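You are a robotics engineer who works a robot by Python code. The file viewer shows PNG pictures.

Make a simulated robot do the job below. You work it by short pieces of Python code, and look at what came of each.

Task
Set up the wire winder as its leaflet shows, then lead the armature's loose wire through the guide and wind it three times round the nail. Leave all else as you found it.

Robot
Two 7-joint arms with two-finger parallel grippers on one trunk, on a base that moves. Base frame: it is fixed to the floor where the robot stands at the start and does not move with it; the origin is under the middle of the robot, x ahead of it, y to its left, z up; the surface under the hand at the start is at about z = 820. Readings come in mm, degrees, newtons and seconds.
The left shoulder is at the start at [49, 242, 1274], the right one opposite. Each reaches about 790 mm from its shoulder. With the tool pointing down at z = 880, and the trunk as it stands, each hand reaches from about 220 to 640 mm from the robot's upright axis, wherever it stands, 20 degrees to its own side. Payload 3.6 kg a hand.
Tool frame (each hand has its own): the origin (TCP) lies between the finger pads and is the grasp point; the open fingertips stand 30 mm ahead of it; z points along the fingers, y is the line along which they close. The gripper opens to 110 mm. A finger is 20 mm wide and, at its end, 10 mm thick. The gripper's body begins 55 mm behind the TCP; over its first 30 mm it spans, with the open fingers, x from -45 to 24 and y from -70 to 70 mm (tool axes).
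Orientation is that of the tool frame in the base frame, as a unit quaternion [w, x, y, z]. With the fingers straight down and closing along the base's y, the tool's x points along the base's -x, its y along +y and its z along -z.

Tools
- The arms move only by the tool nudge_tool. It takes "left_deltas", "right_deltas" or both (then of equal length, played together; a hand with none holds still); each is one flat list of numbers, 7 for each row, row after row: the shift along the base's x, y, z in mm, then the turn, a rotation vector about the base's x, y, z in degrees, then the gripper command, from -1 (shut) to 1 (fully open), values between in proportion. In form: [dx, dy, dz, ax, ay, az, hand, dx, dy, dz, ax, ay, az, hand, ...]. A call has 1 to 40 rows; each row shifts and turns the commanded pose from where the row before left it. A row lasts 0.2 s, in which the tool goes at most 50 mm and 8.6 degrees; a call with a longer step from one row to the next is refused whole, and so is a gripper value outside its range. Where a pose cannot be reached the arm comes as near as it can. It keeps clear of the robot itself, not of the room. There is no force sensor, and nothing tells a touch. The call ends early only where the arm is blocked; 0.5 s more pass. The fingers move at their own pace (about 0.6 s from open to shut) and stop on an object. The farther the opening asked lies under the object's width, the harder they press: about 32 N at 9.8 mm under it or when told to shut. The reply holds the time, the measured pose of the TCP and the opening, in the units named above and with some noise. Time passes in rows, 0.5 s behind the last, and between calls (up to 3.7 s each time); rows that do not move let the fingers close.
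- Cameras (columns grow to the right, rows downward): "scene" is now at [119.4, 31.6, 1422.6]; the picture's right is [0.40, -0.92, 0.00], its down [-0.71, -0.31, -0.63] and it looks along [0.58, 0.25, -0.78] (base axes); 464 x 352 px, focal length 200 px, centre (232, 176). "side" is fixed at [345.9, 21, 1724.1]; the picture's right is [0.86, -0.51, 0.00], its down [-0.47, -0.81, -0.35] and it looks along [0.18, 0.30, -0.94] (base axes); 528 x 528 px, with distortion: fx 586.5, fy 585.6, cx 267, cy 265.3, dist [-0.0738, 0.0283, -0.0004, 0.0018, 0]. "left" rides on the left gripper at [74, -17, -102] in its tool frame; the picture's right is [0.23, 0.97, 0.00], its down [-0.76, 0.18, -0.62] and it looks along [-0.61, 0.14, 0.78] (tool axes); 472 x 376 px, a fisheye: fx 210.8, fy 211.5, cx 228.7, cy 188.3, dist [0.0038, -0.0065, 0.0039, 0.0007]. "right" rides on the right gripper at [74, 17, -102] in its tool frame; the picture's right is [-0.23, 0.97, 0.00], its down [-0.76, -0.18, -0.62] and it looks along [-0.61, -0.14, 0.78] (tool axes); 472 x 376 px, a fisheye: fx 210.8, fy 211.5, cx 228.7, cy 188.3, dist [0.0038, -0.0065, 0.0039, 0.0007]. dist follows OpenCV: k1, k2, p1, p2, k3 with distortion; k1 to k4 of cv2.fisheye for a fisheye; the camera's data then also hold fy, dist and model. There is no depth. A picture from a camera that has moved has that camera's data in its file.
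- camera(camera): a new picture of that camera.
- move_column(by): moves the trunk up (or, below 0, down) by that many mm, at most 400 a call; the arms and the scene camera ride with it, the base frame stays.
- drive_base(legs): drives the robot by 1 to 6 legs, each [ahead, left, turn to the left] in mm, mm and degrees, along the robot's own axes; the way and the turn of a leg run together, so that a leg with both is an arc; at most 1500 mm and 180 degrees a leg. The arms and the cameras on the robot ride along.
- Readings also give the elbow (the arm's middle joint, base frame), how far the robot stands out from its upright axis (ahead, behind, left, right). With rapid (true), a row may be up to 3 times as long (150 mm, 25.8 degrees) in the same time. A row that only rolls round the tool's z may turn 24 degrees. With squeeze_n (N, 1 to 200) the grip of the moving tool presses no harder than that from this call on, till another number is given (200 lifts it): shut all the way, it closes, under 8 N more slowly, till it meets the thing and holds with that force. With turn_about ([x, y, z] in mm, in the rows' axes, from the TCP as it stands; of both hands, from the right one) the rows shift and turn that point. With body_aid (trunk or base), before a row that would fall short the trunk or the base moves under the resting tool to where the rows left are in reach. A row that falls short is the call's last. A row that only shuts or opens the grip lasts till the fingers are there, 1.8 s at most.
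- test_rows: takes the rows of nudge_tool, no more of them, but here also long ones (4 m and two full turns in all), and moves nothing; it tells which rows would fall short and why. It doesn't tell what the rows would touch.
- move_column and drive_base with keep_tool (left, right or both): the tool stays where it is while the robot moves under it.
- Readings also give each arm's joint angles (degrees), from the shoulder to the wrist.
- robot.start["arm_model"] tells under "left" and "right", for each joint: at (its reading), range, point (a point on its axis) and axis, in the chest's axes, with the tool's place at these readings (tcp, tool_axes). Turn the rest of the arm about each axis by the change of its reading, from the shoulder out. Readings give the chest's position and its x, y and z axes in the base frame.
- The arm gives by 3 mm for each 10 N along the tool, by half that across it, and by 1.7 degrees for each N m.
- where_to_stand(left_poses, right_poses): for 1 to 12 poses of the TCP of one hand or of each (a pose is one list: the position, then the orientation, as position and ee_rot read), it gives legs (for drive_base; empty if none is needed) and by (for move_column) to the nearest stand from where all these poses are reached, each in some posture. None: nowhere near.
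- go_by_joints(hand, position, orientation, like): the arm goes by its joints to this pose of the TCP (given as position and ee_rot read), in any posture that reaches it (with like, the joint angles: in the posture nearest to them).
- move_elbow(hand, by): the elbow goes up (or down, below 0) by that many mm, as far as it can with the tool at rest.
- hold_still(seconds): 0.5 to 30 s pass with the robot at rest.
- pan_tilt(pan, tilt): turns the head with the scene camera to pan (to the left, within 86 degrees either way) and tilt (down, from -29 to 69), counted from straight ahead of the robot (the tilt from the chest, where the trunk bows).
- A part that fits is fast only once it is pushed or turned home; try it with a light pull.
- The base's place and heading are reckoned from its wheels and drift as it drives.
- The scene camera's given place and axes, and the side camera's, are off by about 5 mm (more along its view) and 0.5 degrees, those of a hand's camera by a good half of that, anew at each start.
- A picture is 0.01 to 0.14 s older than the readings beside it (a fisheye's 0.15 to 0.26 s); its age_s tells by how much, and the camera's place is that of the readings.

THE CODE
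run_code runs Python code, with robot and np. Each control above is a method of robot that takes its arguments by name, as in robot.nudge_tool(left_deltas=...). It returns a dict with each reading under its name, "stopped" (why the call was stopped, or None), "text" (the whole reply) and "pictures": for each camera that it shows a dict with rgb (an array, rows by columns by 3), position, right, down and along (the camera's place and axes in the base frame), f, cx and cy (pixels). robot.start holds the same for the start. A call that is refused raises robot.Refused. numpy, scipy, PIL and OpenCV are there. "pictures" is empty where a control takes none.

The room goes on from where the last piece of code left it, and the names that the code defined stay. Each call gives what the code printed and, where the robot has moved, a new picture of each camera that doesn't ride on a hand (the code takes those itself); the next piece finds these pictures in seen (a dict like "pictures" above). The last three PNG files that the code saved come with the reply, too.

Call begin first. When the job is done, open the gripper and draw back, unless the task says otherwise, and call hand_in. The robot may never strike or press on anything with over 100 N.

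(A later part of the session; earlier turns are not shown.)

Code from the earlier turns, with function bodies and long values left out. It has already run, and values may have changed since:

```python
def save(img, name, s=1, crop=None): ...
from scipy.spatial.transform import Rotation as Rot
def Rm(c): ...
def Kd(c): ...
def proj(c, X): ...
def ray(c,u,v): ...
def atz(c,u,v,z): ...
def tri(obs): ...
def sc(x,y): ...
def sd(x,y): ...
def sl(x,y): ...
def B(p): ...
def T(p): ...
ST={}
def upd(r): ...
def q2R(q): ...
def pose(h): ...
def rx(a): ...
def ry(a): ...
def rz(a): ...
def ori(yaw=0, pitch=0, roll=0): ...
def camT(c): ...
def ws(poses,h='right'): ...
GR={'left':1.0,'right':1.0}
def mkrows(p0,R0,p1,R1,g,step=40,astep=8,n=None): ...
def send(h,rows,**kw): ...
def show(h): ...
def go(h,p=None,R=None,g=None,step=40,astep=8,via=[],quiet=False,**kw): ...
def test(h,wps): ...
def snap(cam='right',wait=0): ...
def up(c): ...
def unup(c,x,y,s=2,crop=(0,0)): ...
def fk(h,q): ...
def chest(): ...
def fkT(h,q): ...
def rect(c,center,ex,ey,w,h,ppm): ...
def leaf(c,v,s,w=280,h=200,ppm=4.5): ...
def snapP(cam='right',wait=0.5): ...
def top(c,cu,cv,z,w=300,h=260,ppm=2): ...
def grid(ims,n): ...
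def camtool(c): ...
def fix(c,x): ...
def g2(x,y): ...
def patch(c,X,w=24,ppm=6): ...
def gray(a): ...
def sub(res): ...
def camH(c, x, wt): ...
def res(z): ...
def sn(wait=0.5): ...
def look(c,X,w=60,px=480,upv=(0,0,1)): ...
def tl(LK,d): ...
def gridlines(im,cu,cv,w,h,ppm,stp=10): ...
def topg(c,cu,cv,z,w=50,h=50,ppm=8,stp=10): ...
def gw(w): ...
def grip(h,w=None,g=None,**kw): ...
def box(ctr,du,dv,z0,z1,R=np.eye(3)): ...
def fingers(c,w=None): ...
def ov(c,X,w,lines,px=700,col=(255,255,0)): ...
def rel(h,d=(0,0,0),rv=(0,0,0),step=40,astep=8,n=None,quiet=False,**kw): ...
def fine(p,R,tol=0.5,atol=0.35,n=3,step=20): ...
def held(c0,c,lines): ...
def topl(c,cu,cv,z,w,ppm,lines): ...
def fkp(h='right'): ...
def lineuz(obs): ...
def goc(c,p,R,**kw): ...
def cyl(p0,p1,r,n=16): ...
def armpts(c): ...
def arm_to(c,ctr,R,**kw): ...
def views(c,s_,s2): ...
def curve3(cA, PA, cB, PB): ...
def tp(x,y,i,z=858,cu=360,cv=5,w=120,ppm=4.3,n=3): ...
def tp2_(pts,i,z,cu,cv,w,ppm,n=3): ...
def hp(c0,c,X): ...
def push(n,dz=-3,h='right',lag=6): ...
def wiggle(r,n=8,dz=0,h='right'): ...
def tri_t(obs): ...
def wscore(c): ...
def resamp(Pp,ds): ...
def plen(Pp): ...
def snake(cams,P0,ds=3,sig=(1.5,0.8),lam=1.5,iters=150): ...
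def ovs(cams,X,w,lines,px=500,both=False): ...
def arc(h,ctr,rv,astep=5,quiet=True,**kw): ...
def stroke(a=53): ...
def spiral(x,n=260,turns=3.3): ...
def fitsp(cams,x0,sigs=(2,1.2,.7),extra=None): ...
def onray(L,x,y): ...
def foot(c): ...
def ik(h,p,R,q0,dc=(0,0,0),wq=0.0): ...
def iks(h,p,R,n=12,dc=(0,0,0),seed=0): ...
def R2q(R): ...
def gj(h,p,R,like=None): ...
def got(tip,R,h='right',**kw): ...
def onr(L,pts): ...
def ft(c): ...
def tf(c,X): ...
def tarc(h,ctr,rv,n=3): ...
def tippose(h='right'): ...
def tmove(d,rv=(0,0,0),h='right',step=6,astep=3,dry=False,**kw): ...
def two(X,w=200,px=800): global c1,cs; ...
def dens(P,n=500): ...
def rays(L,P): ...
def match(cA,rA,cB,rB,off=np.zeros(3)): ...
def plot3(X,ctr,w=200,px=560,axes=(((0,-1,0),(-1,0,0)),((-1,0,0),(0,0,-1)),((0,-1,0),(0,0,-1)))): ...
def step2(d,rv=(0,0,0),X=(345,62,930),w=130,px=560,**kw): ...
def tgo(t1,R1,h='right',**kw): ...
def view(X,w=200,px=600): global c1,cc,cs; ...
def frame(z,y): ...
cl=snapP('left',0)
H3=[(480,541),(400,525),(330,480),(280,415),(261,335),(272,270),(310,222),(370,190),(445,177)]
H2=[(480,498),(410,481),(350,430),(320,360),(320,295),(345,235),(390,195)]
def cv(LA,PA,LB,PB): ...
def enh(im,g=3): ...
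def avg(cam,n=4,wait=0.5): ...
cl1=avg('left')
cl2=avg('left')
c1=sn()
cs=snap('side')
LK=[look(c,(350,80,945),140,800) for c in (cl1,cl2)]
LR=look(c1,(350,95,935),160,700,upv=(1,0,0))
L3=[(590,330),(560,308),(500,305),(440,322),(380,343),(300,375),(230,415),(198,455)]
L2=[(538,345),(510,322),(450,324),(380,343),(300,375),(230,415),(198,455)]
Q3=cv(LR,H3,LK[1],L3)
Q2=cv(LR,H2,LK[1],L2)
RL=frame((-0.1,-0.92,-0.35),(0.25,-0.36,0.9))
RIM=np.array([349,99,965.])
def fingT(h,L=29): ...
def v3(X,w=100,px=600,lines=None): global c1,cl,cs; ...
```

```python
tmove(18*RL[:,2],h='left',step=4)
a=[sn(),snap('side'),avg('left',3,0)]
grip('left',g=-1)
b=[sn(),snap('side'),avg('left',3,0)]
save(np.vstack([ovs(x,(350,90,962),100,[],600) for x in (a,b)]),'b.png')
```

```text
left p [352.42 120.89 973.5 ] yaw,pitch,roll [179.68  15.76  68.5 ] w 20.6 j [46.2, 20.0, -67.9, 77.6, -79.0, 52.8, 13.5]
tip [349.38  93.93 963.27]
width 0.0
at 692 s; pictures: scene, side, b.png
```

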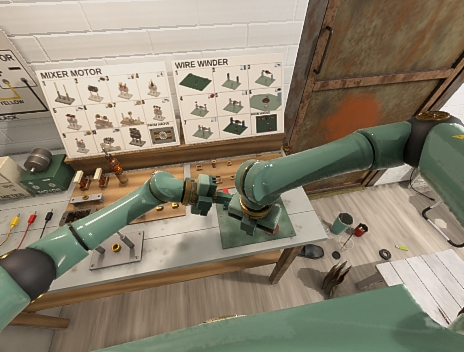

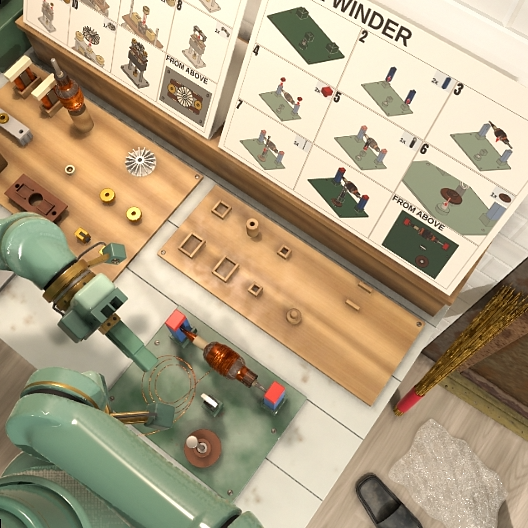

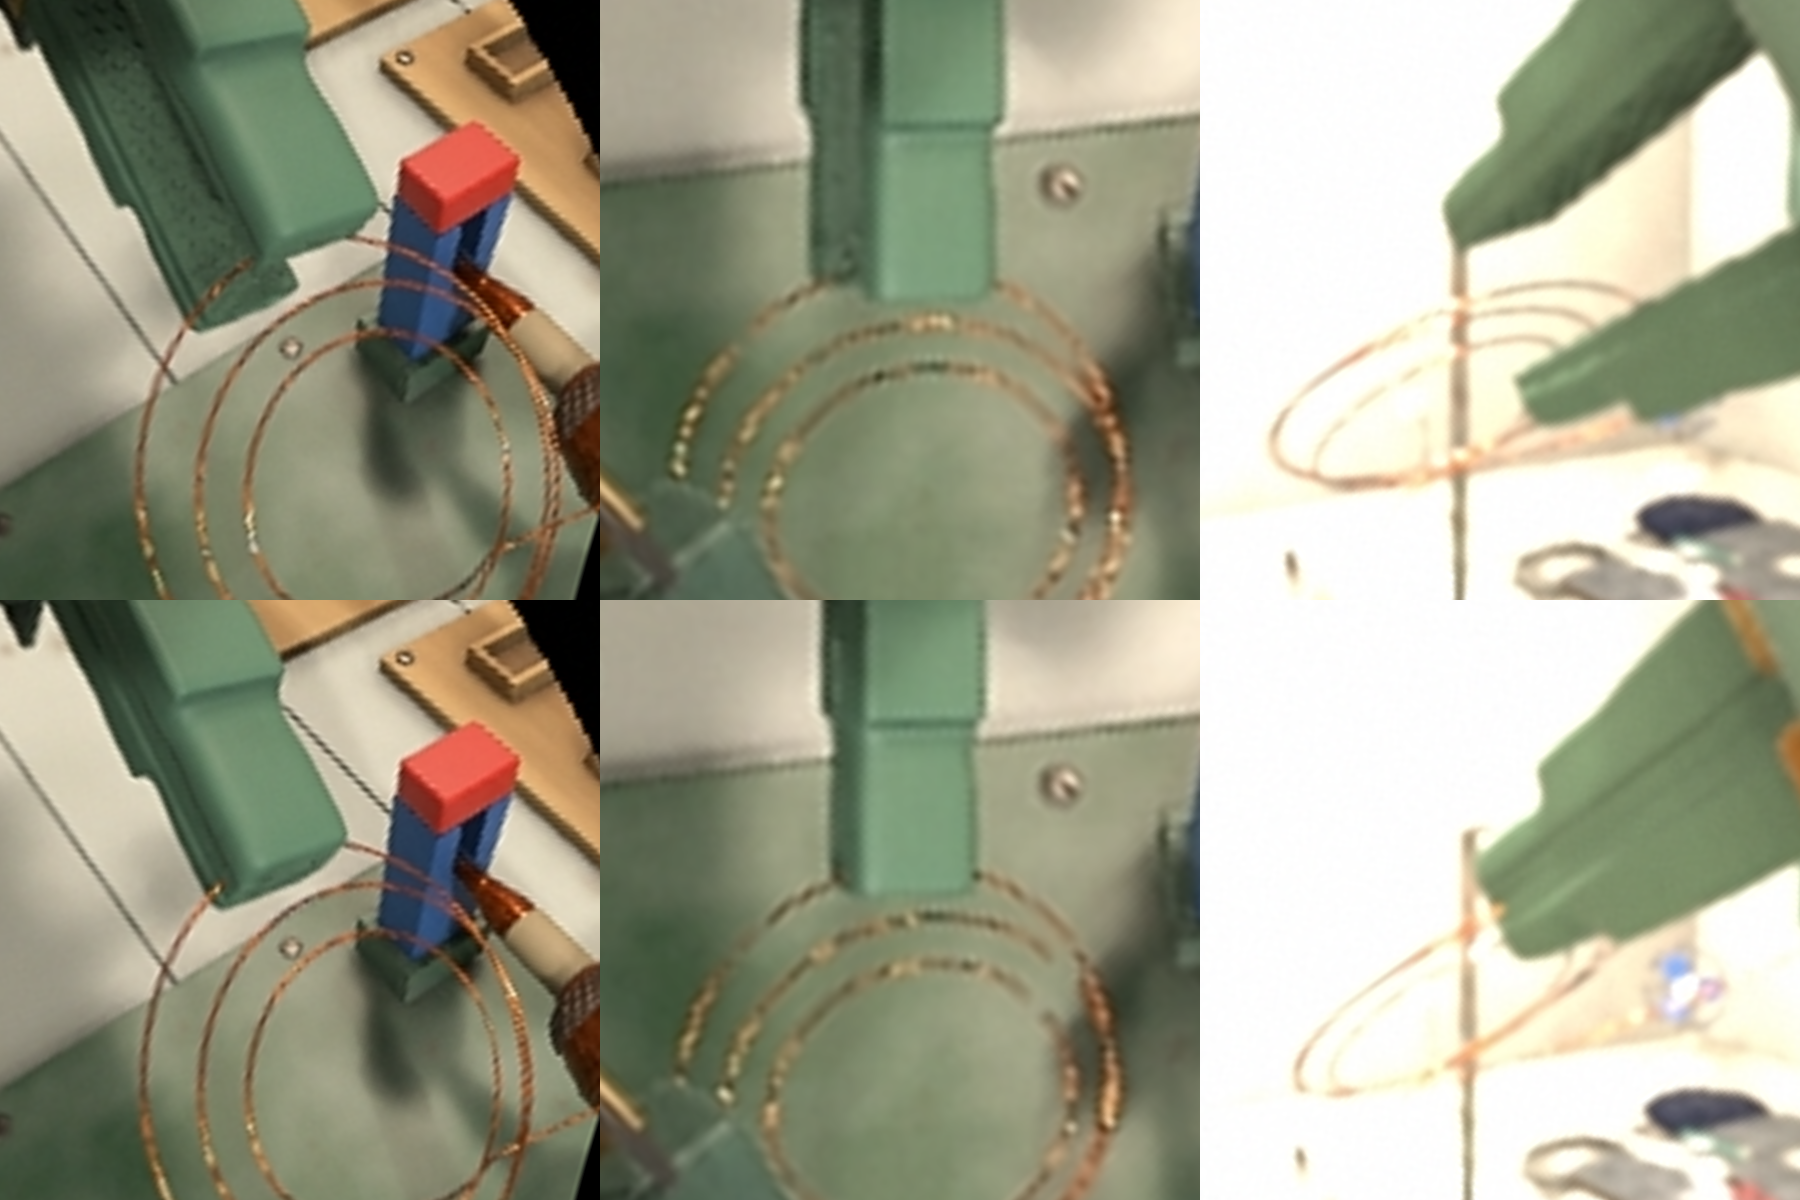

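```python
def both(dR,dL,rvR=(0,0,0),rvL=(0,0,0),step=8,astep=4,dry=False,**kw):
    n=max(1,int(np.ceil(max(np.linalg.norm(dR)/step,np.linalg.norm(dL)/step,np.linalg.norm(rvR)/astep,np.linalg.norm(rvL)/astep))))
    assert n<=40
    D={}
    for h,d,rv in (('right',dR,rvR),('left',dL,rvL)):
        t,R=tippose(h); prev=pose(h)[0]; rows=[]
        for i in range(1,n+1):
            Ri=Rot.from_rotvec(np.radians(np.array(rv,float)*i/n)).as_matrix()@R; p=t+np.array(d,float)*i/n-29*Ri[:,2]
            rows+=list(map(float,B(p-prev)))+list(map(float,B(np.array(rv,float)/n)))+[float(GR[h])]; prev=p
        D[h+'_deltas']=rows
    if dry: print(robot.test_rows(**D)['text']); return
    r=upd(robot.nudge_tool(**D,**kw)); show('right'); show('left'); print('tips',tippose('right')[0],tippose('left')[0]); return r
both((90,-50,110),(90,-50,110),dry=True)
ims=[]
for d in ((25,-12,25),(25,-13,35)):
    both(d,d); X=tippose('left')[0]+[5,-30,-35]
    ims.append(ovs([sn(),snap('side'),avg('left',3,0)],X,160,[],600))
save(np.vstack(ims),'b.png')
```

```text
every row is in reach
right p [ 278.79   68.41 1003.4 ] yaw,pitch,roll [145.28   0.16  -0.44] w 0.0 j [83.9, 34.5, -102.4, 118.6, 102.1, -93.0, -31.0]
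left p [377.75 109.43 999.9 ] yaw,pitch,roll [179.84  15.77  68.12] w 0.0 j [51.0, 17.1, -67.9, 73.8, -79.1, 55.0, 15.3]
tips [278.85  68.64 974.4 ] [374.75  82.53 989.5 ]
right p [ 303.87   56.08 1037.5 ] yaw,pitch,roll [145.17   0.16  -0.44] w 0.0 j [88.5, 36.4, -100.2, 116.3, 109.3, -95.3, -35.5]
left p [ 401.61   94.47 1033.5 ] yaw,pitch,roll [179.84  15.77  68.12] w 0.0 j [56.1, 14.3, -67.6, 70.3, -78.9, 57.3, 17.4]
tips [ 303.93   56.31 1008.5 ] [ 398.6    67.57 1023.1 ]
at 697 s; pictures: scene, side, b.png
```

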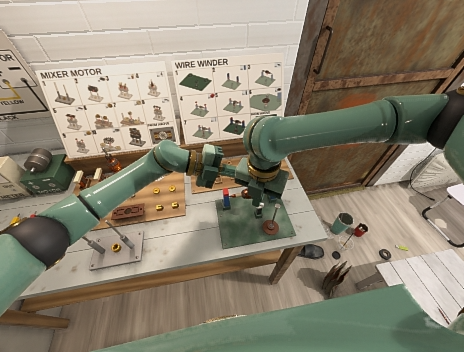

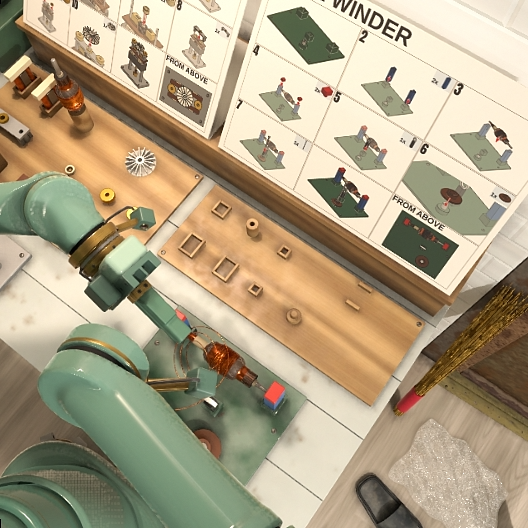

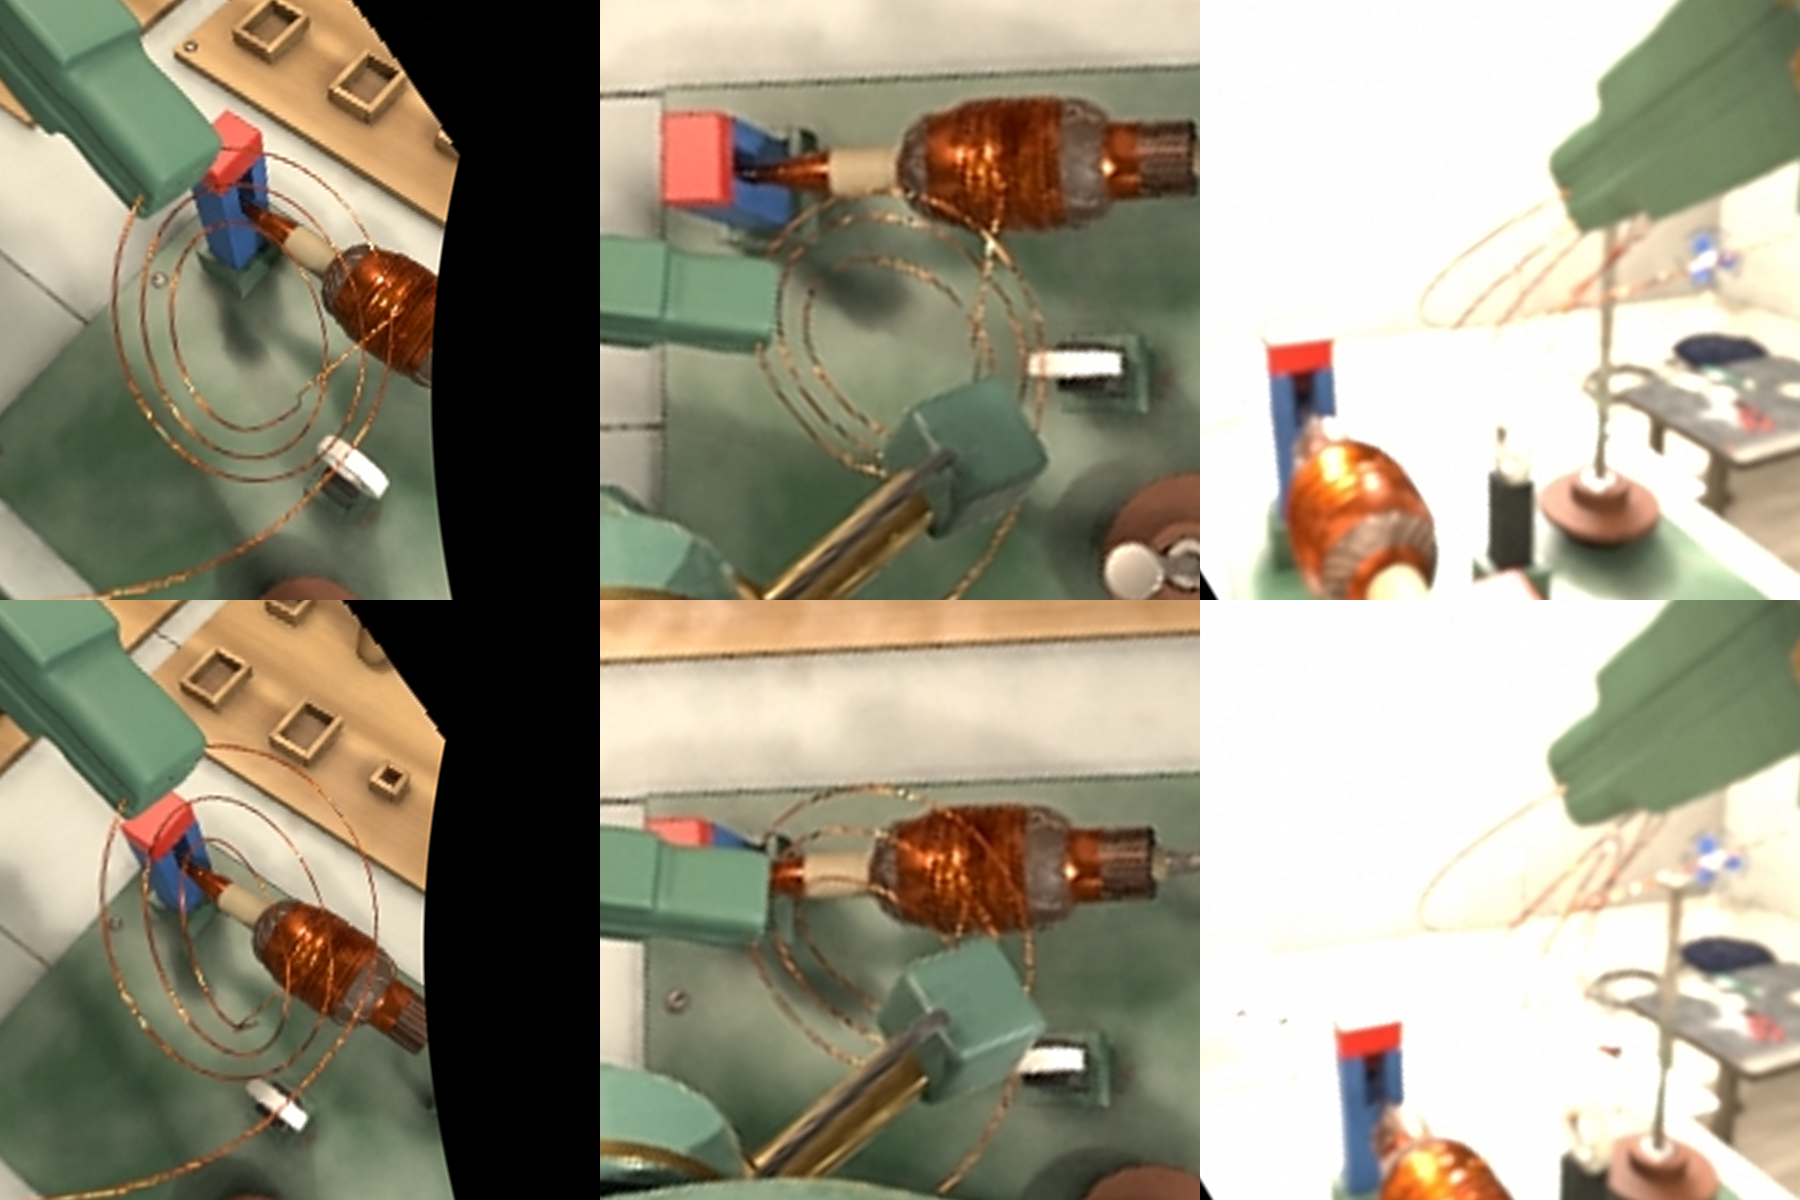

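```python
both((45,-5,110),(45,-5,110),dry=True)
ims=[]
for d in ((25,-5,50),(20,0,60)):
    both(d,d); X=(tippose('left')[0]+[420,30,905])/2+[0,-20,10]
    ims.append(ovs([sn(),snap('scene'),avg('left',3,0)],X,240,[],600))
save(np.vstack(ims),'b.png')
```

```text
every row is in reach
right p [ 327.95   48.84 1087.9 ] yaw,pitch,roll [145.28   0.16  -0.44] w 0.0 j [94.8, 36.9, -97.9, 113.1, 118.8, -99.3, -38.6]
left p [ 426.37   90.63 1084.6 ] yaw,pitch,roll [-180.     15.73   68.1 ] w 0.0 j [62.5, 12.5, -66.9, 67.6, -78.3, 60.7, 20.2]
tips [ 328.01   49.07 1058.9 ] [ 423.44   63.72 1074.19]
right p [ 348.2    51.03 1148.6 ] yaw,pitch,roll [145.28   0.16  -0.44] w 0.0 j [102.3, 35.5, -95.9, 108.3, 129.6, -104.6, -40.2]
left p [ 447.56   89.39 1143.4 ] yaw,pitch,roll [179.99  15.71  68.04] w 0.0 j [69.3, 11.8, -66.1, 66.1, -77.8, 64.2, 23.8]
tips [ 348.26   51.26 1119.6 ] [ 444.62   62.49 1132.96]
at 702 s; pictures: scene, side, b.png
```

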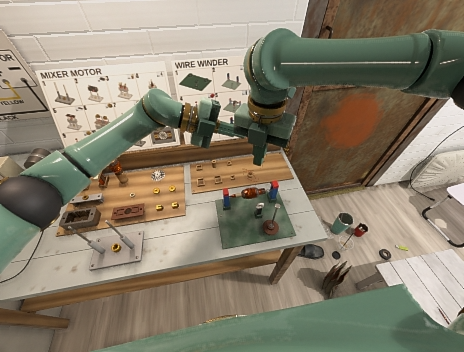

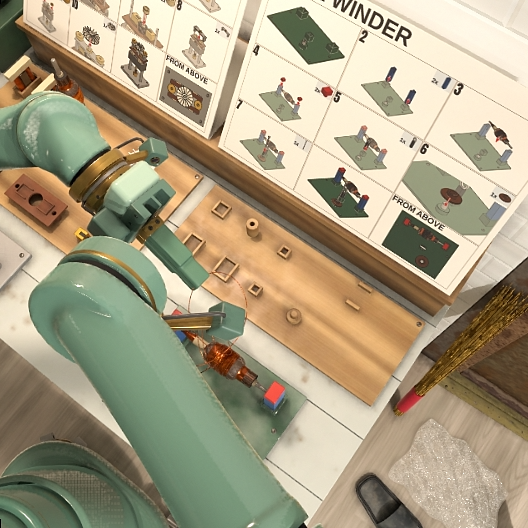

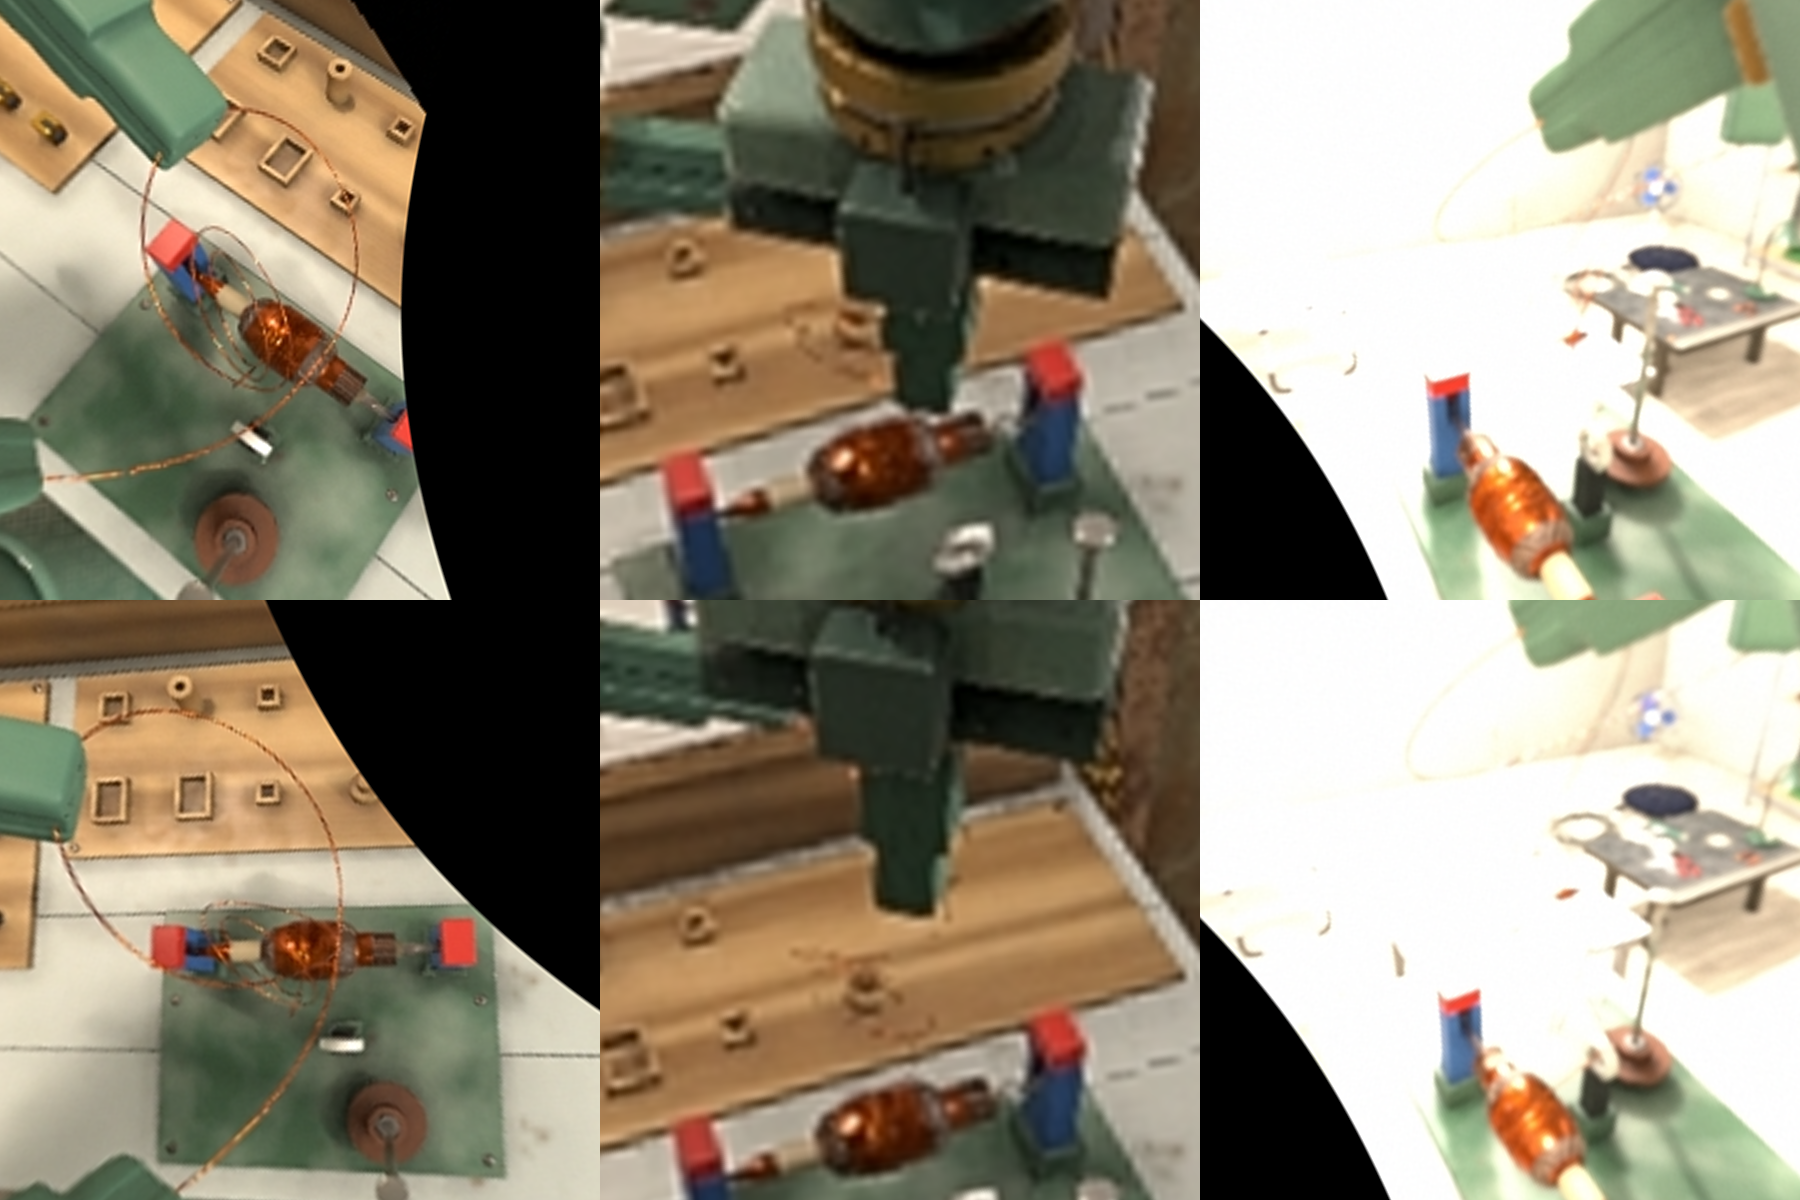

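```python
tmove((12,-90,0),(0,0,55),step=10,astep=5,dry=True)
tmove((12,-90,0),(0,0,55),step=10,astep=5); a=sn()
tmove((45,-75,0),(0,0,35),step=10,astep=5); b=sn(); cs=snap('side')
save(np.hstack([a['rgb'],b['rgb']]),'c.png',2)
save(np.hstack([look(c,(425,20,1020),300,800)[0] for c in (b,cs)]),'b.png')
```

```text
every row is in reach
right p [ 359.38  -40.21 1149.6 ] yaw,pitch,roll [-159.83    0.21   -0.08] w 0.0 j [92.7, 48.6, -84.0, 108.6, 130.8, -117.2, -100.8]
tip [ 359.26  -40.21 1120.6 ]
right p [ 404.86 -115.77 1148.7 ] yaw,pitch,roll [-124.99    0.2    -0.31] w 0.0 j [85.4, 51.6, -73.7, 95.5, 130.4, -125.5, -148.0]
tip [ 404.68 -115.76 1119.7 ]
at 712 s; pictures: scene, side, c.png, b.png
```

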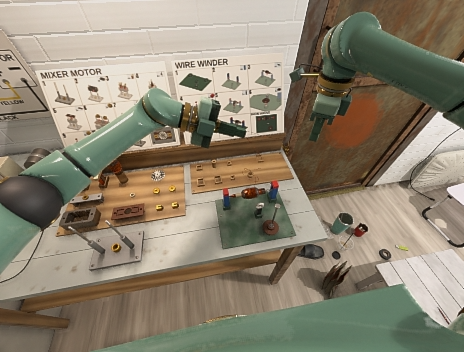

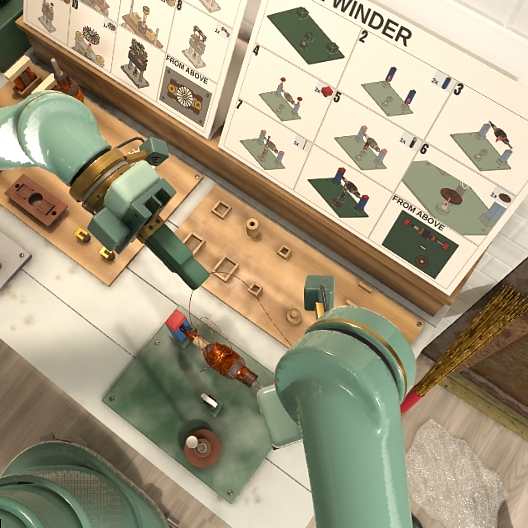

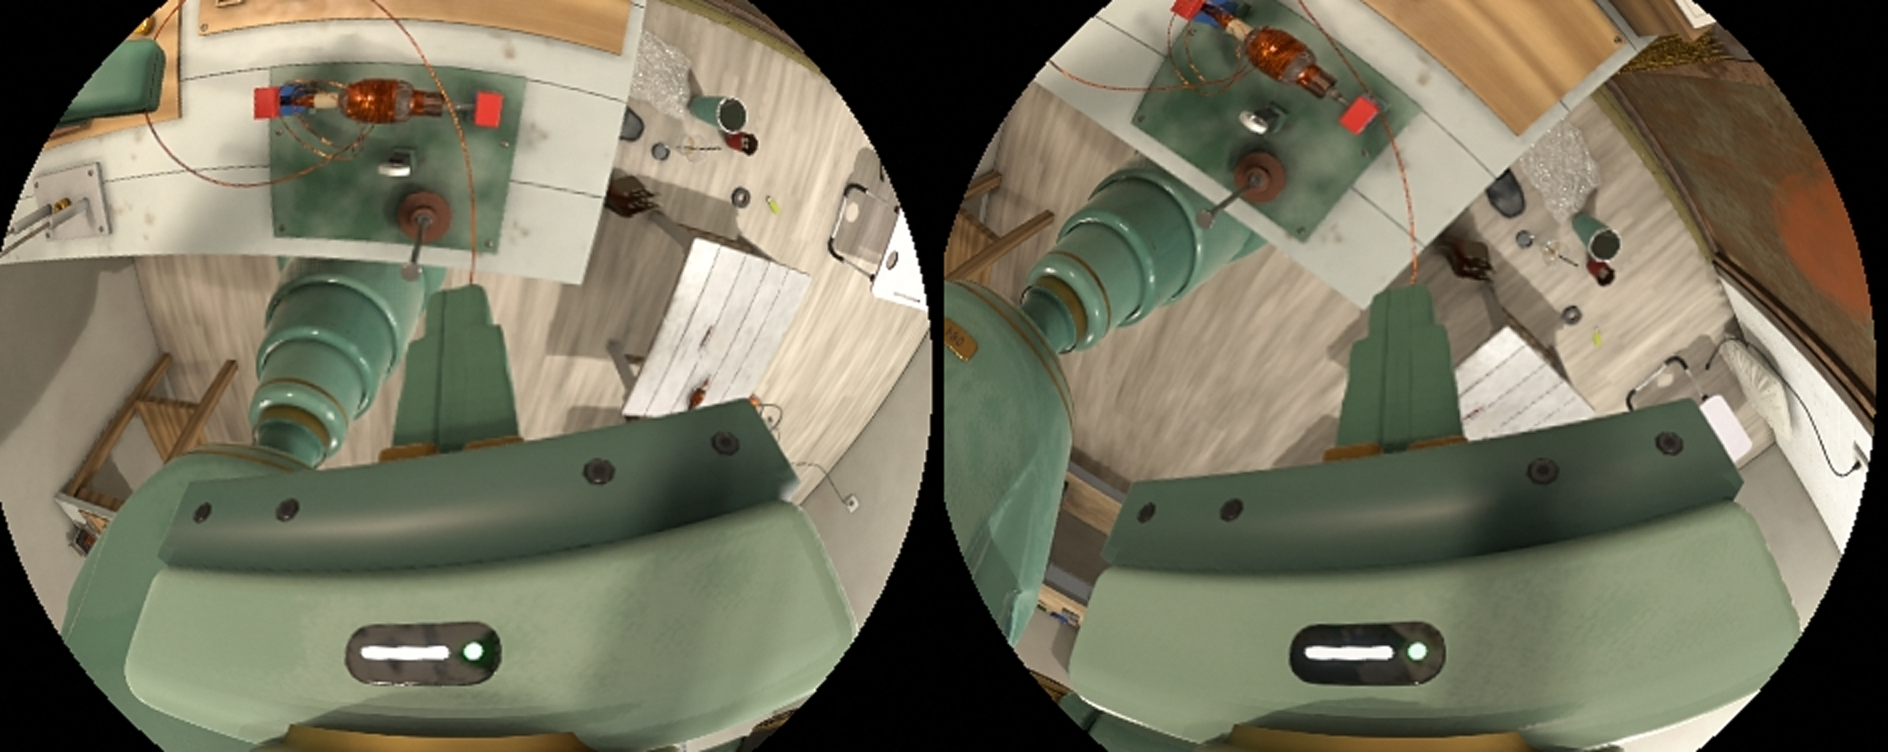

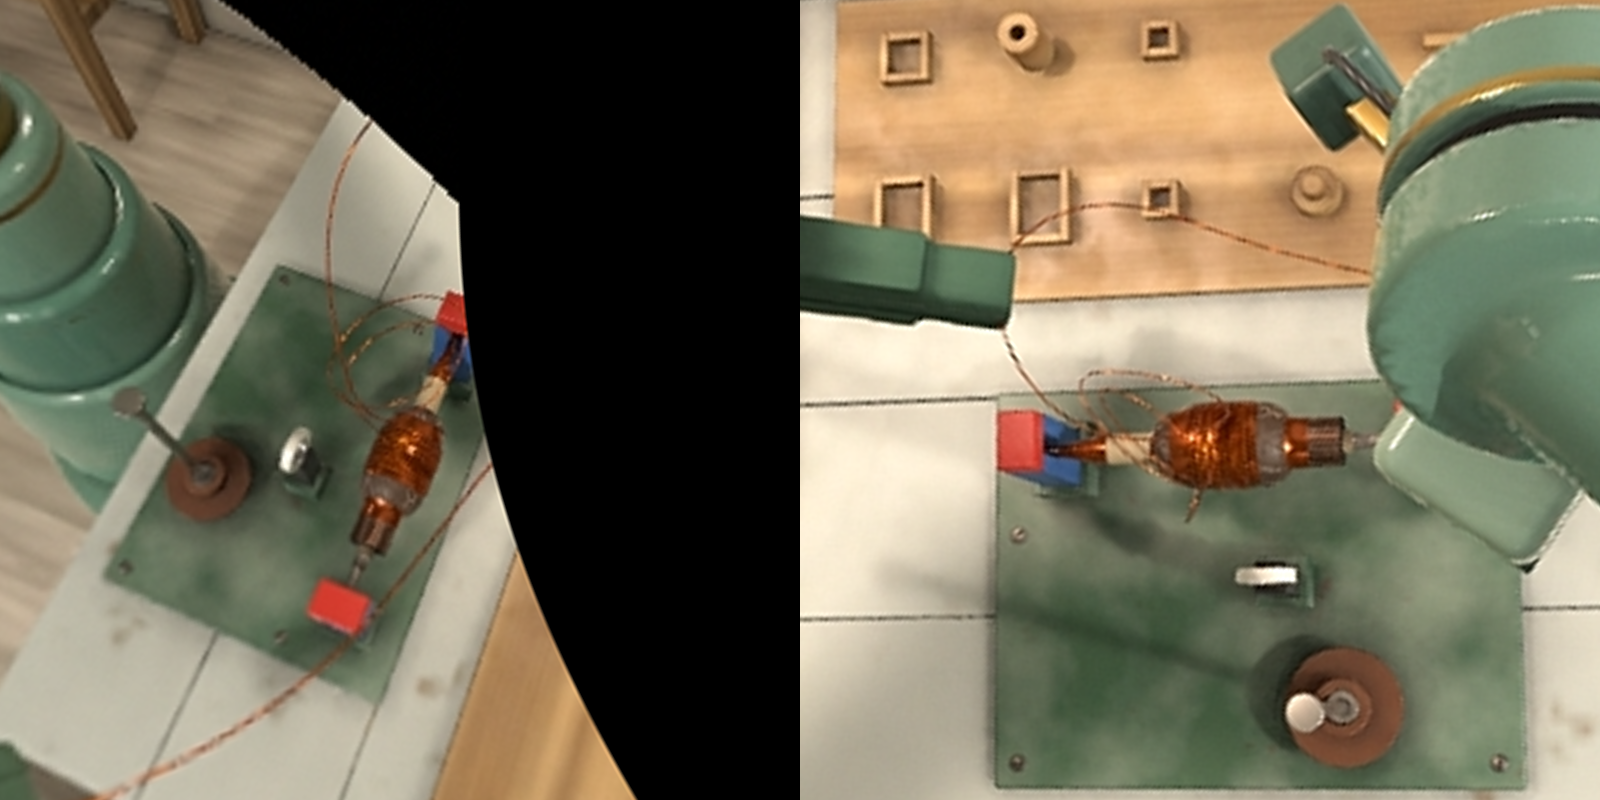

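```python
d=np.array([-45,-115,-35.])
both(d+[-25,5,0],d,step=10,dry=True)
both(d+[-25,5,0],d,step=10)
cs=snap('side'); cc=snap('scene'); cl=avg('left',3,0.5)
save(np.hstack([look(c,(405,-20,1010),300,600)[0] for c in (cs,cc,cl)]),'b.png')
```

```text
every row is in reach
right p [ 337.49 -223.87 1113.9 ] yaw,pitch,roll [-125.08    0.2    -0.31] w 0.0 j [73.9, 73.1, -67.9, 105.9, 124.8, -116.7, -164.4]
left p [ 401.55  -24.92 1108.3 ] yaw,pitch,roll [179.84  15.77  68.12] w 0.0 j [66.3, -2.7, -70.4, 60.4, -81.7, 52.4, 30.8]
tips [ 337.3  -223.86 1084.9 ] [ 398.54  -51.82 1097.9 ]
at 716 s; pictures: scene, side, b.png
```

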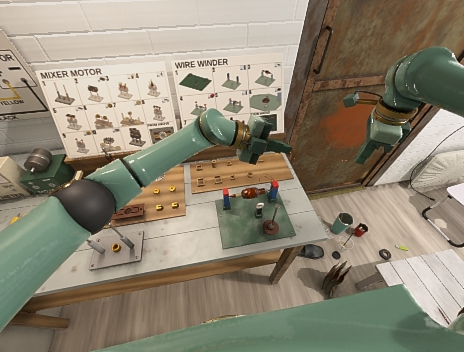

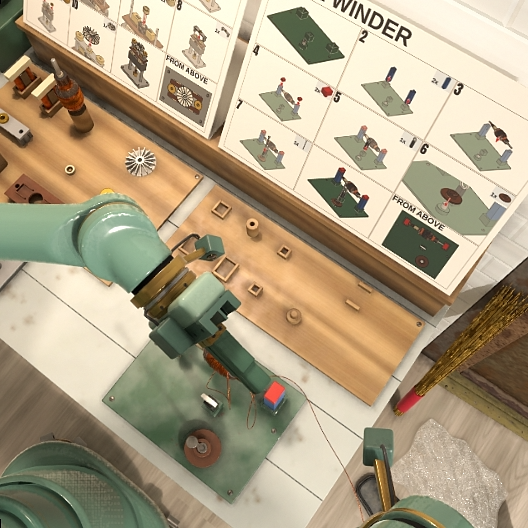

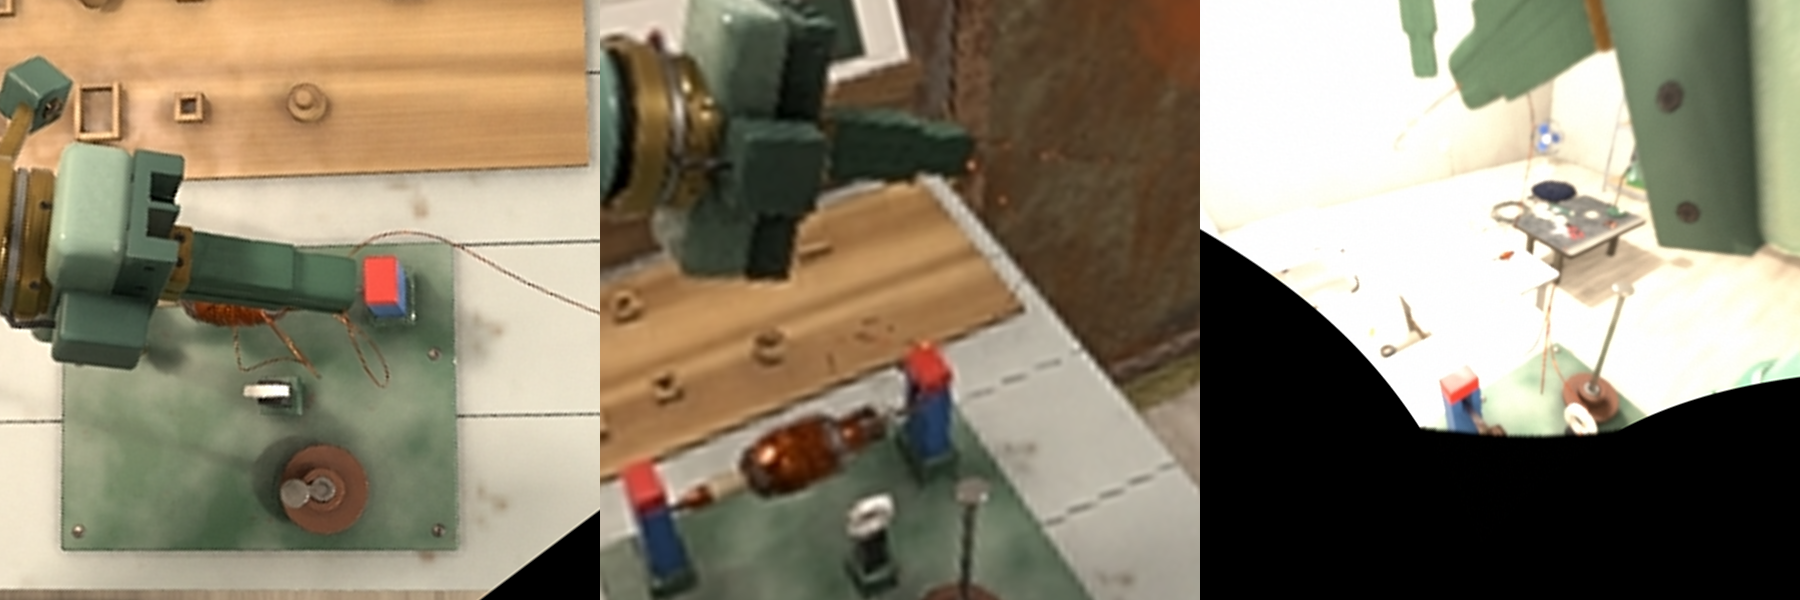

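```python
grip('left',30)
tmove(-70*RL[:,2],h='left',step=10)
tmove((-20,200,20),h='left',step=30)
def vs(X,w=400,px=800):
    global c1,cs,cc
    cs=snap('side',0.5); cc=snap('scene')
    save(np.hstack([look(c,X,w,px)[0] for c in (cs,cc)]),'b.png')
vs((390,-60,990),330)
```

```text
width 30.0
left p [ 409.8    42.16 1133.4 ] yaw,pitch,roll [-179.95   15.21   68.14] w 30.0 j [66.1, 8.4, -67.4, 72.5, -83.4, 56.2, 33.6]
tip [ 406.99   15.24 1122.98]
left p [ 388.25  241.45 1153.9 ] yaw,pitch,roll [-179.86   15.27   68.11] w 30.0 j [61.1, 39.9, -59.8, 94.3, -74.5, 67.7, 24.2]
tip [ 385.47  214.53 1143.47]
at 720 s; pictures: scene, side, b.png
```

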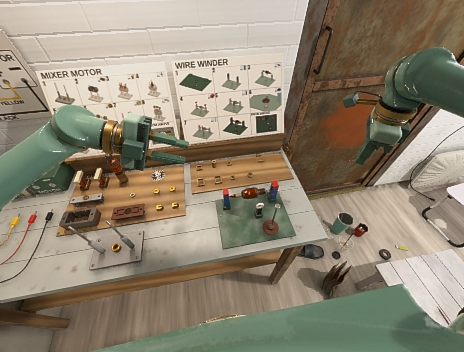

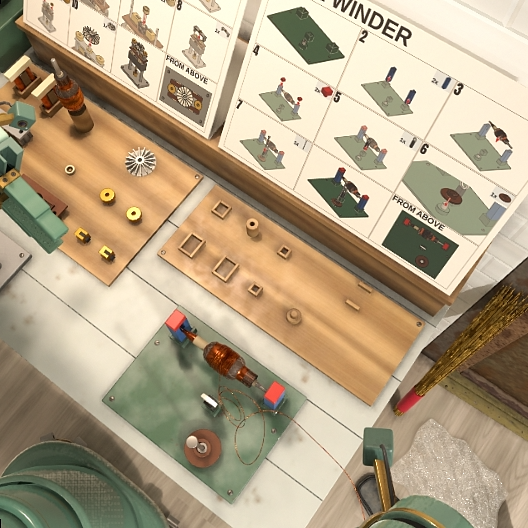

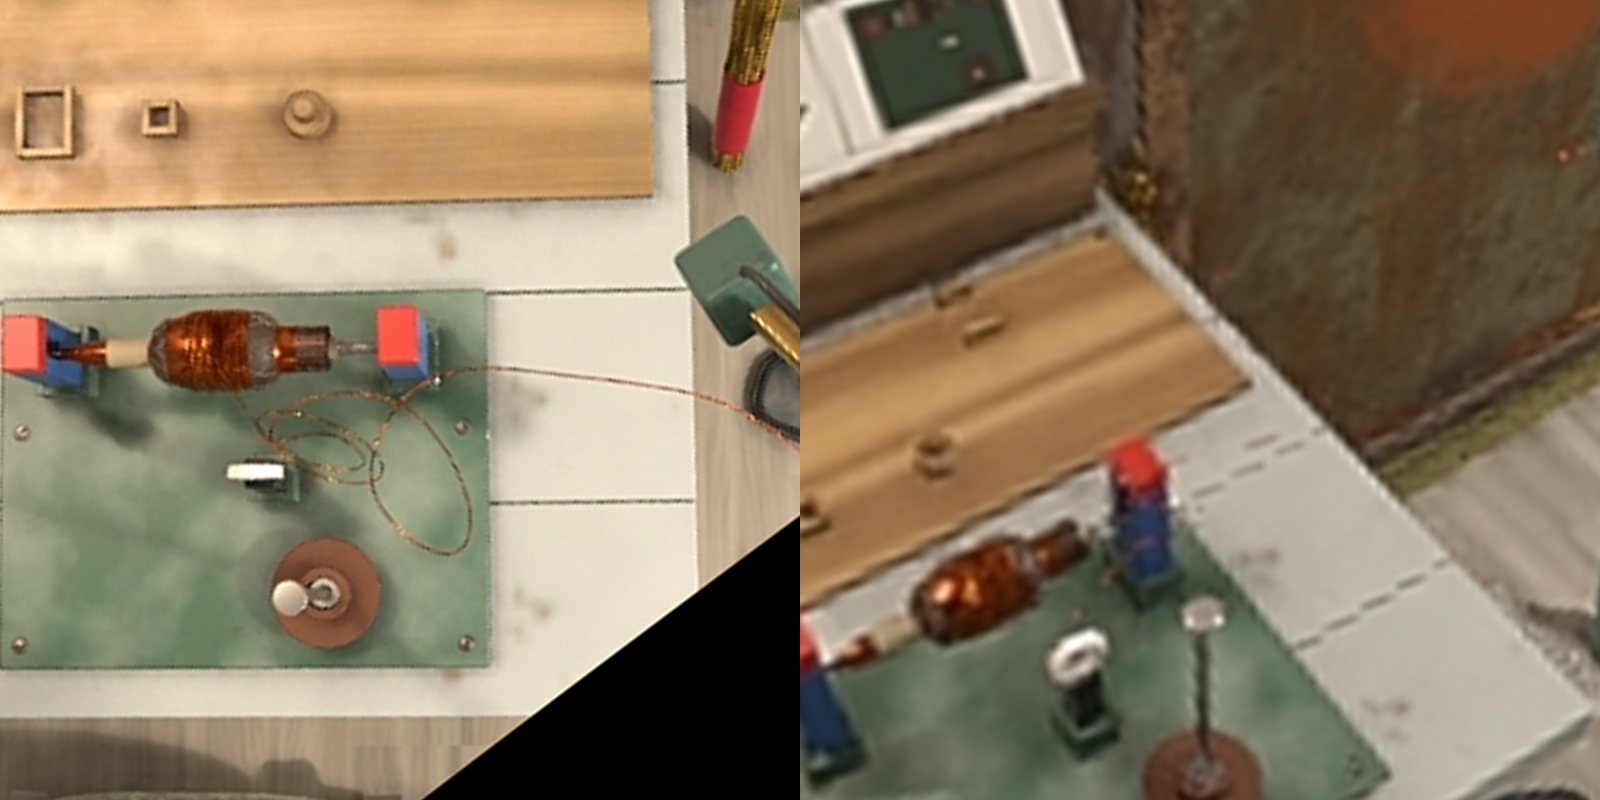

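```python
ims=[look(cs,(385,-25,960),150,800)[0]]
tmove((-30,-110,30),(0,0,-20),step=10,dry=True)
tmove((-30,-110,30),(0,0,-20),step=10)
cs=snap('side',0.5); ims.append(look(cs,(385,-50,960),200,800)[0])
save(np.hstack(ims),'b.png'); c1=sn(0); save(c1,'c.png',2)
```

```text
every row is in reach
right p [ 306.2  -334.95 1144.9 ] yaw,pitch,roll [-145.      0.19   -0.37] w 0.0 j [74.2, 84.4, -65.1, 96.9, 129.3, -118.7, -162.9]
tip [ 306.01 -334.85 1115.9 ]
at 724 s; pictures: scene, side, b.png, c.png
```

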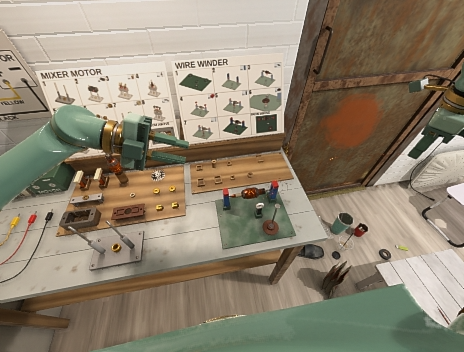

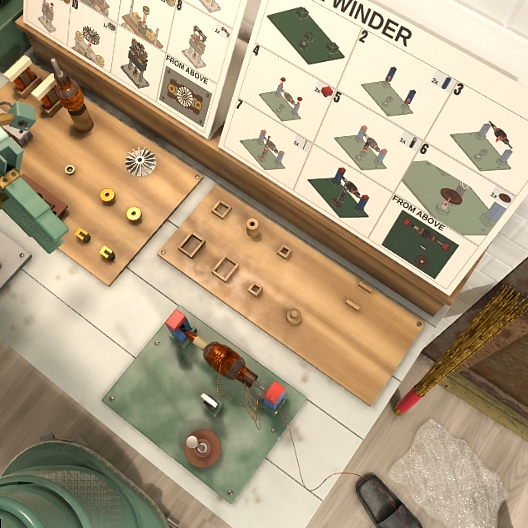

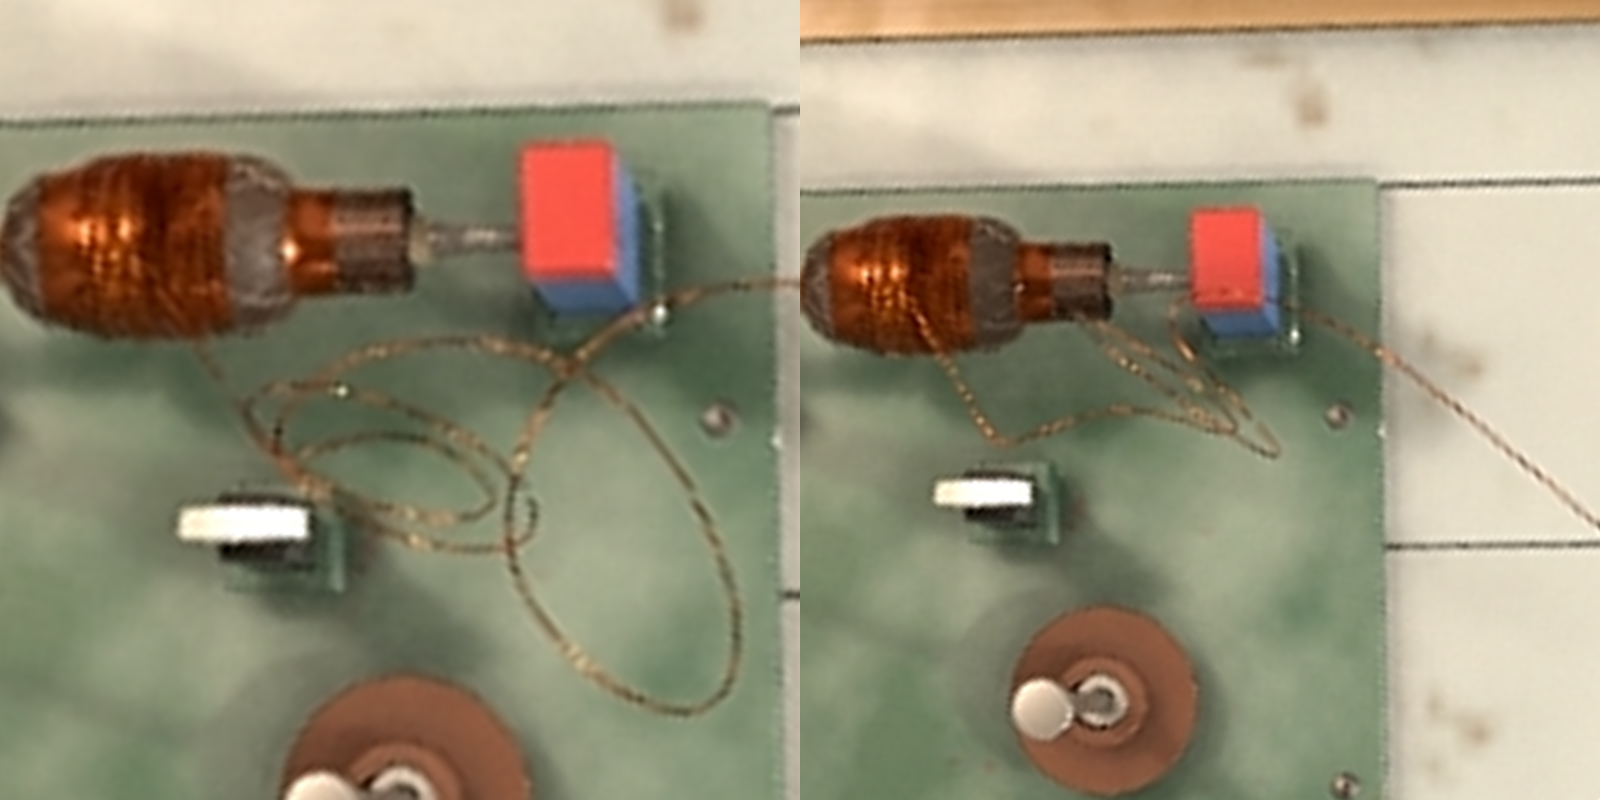

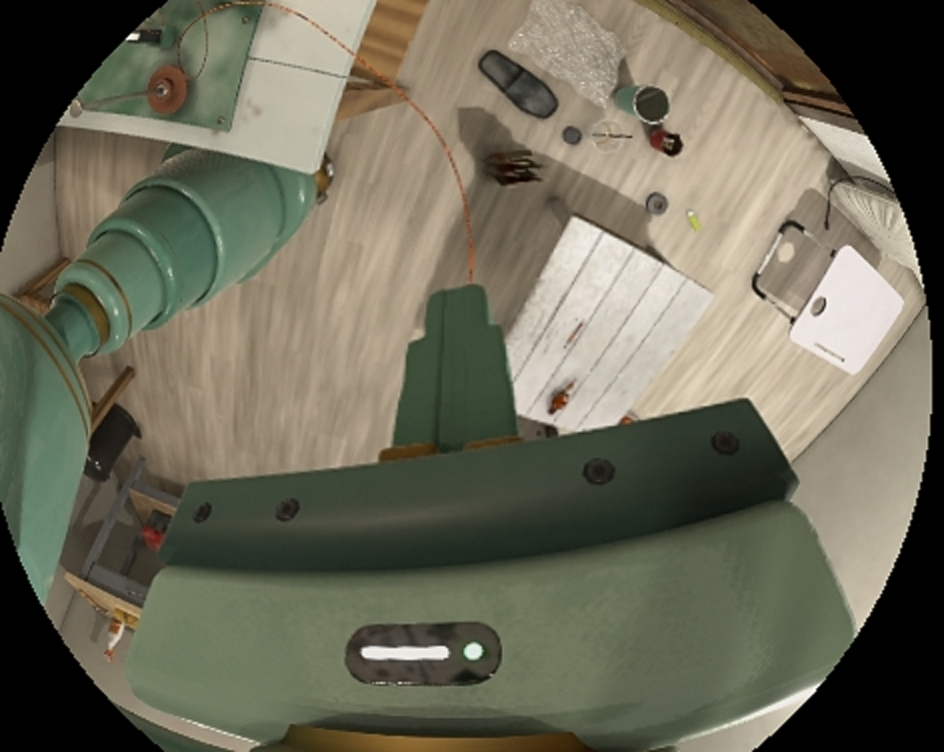

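```python
ims=[]
tmove((0,-130,50),(0,0,-15),step=10,dry=True)
for i in range(2):
    tmove((0,-65,25),(0,0,-7),step=8)
    cs=snap('side',0.5); ims.append(look(cs,(375,-70,980),240,800)[0])
    print('dist',np.linalg.norm(tippose()[0]-[412,38,910]))
save(np.hstack(ims),'b.png'); c1=sn(0); save(c1,'c.png',2)
```

```text
every row is in reach
right p [ 306.36 -399.83 1168.3 ] yaw,pitch,roll [-152.23    0.07   -0.66] w 0.0 j [76.5, 83.7, -62.4, 83.2, 131.8, -125.9, -164.7]
tip [ 306.18 -399.54 1139.3 ]
dist 504.9664064298739
right p [ 306.21 -466.74 1194.3 ] yaw,pitch,roll [-159.21    0.15   -0.55] w 0.0 j [81.4, 79.1, -59.3, 64.6, 130.7, -135.5, -166.6]
tip [ 306.04 -466.51 1165.3 ]
dist 574.984857934667
at 729 s; pictures: scene, side, b.png, c.png
```

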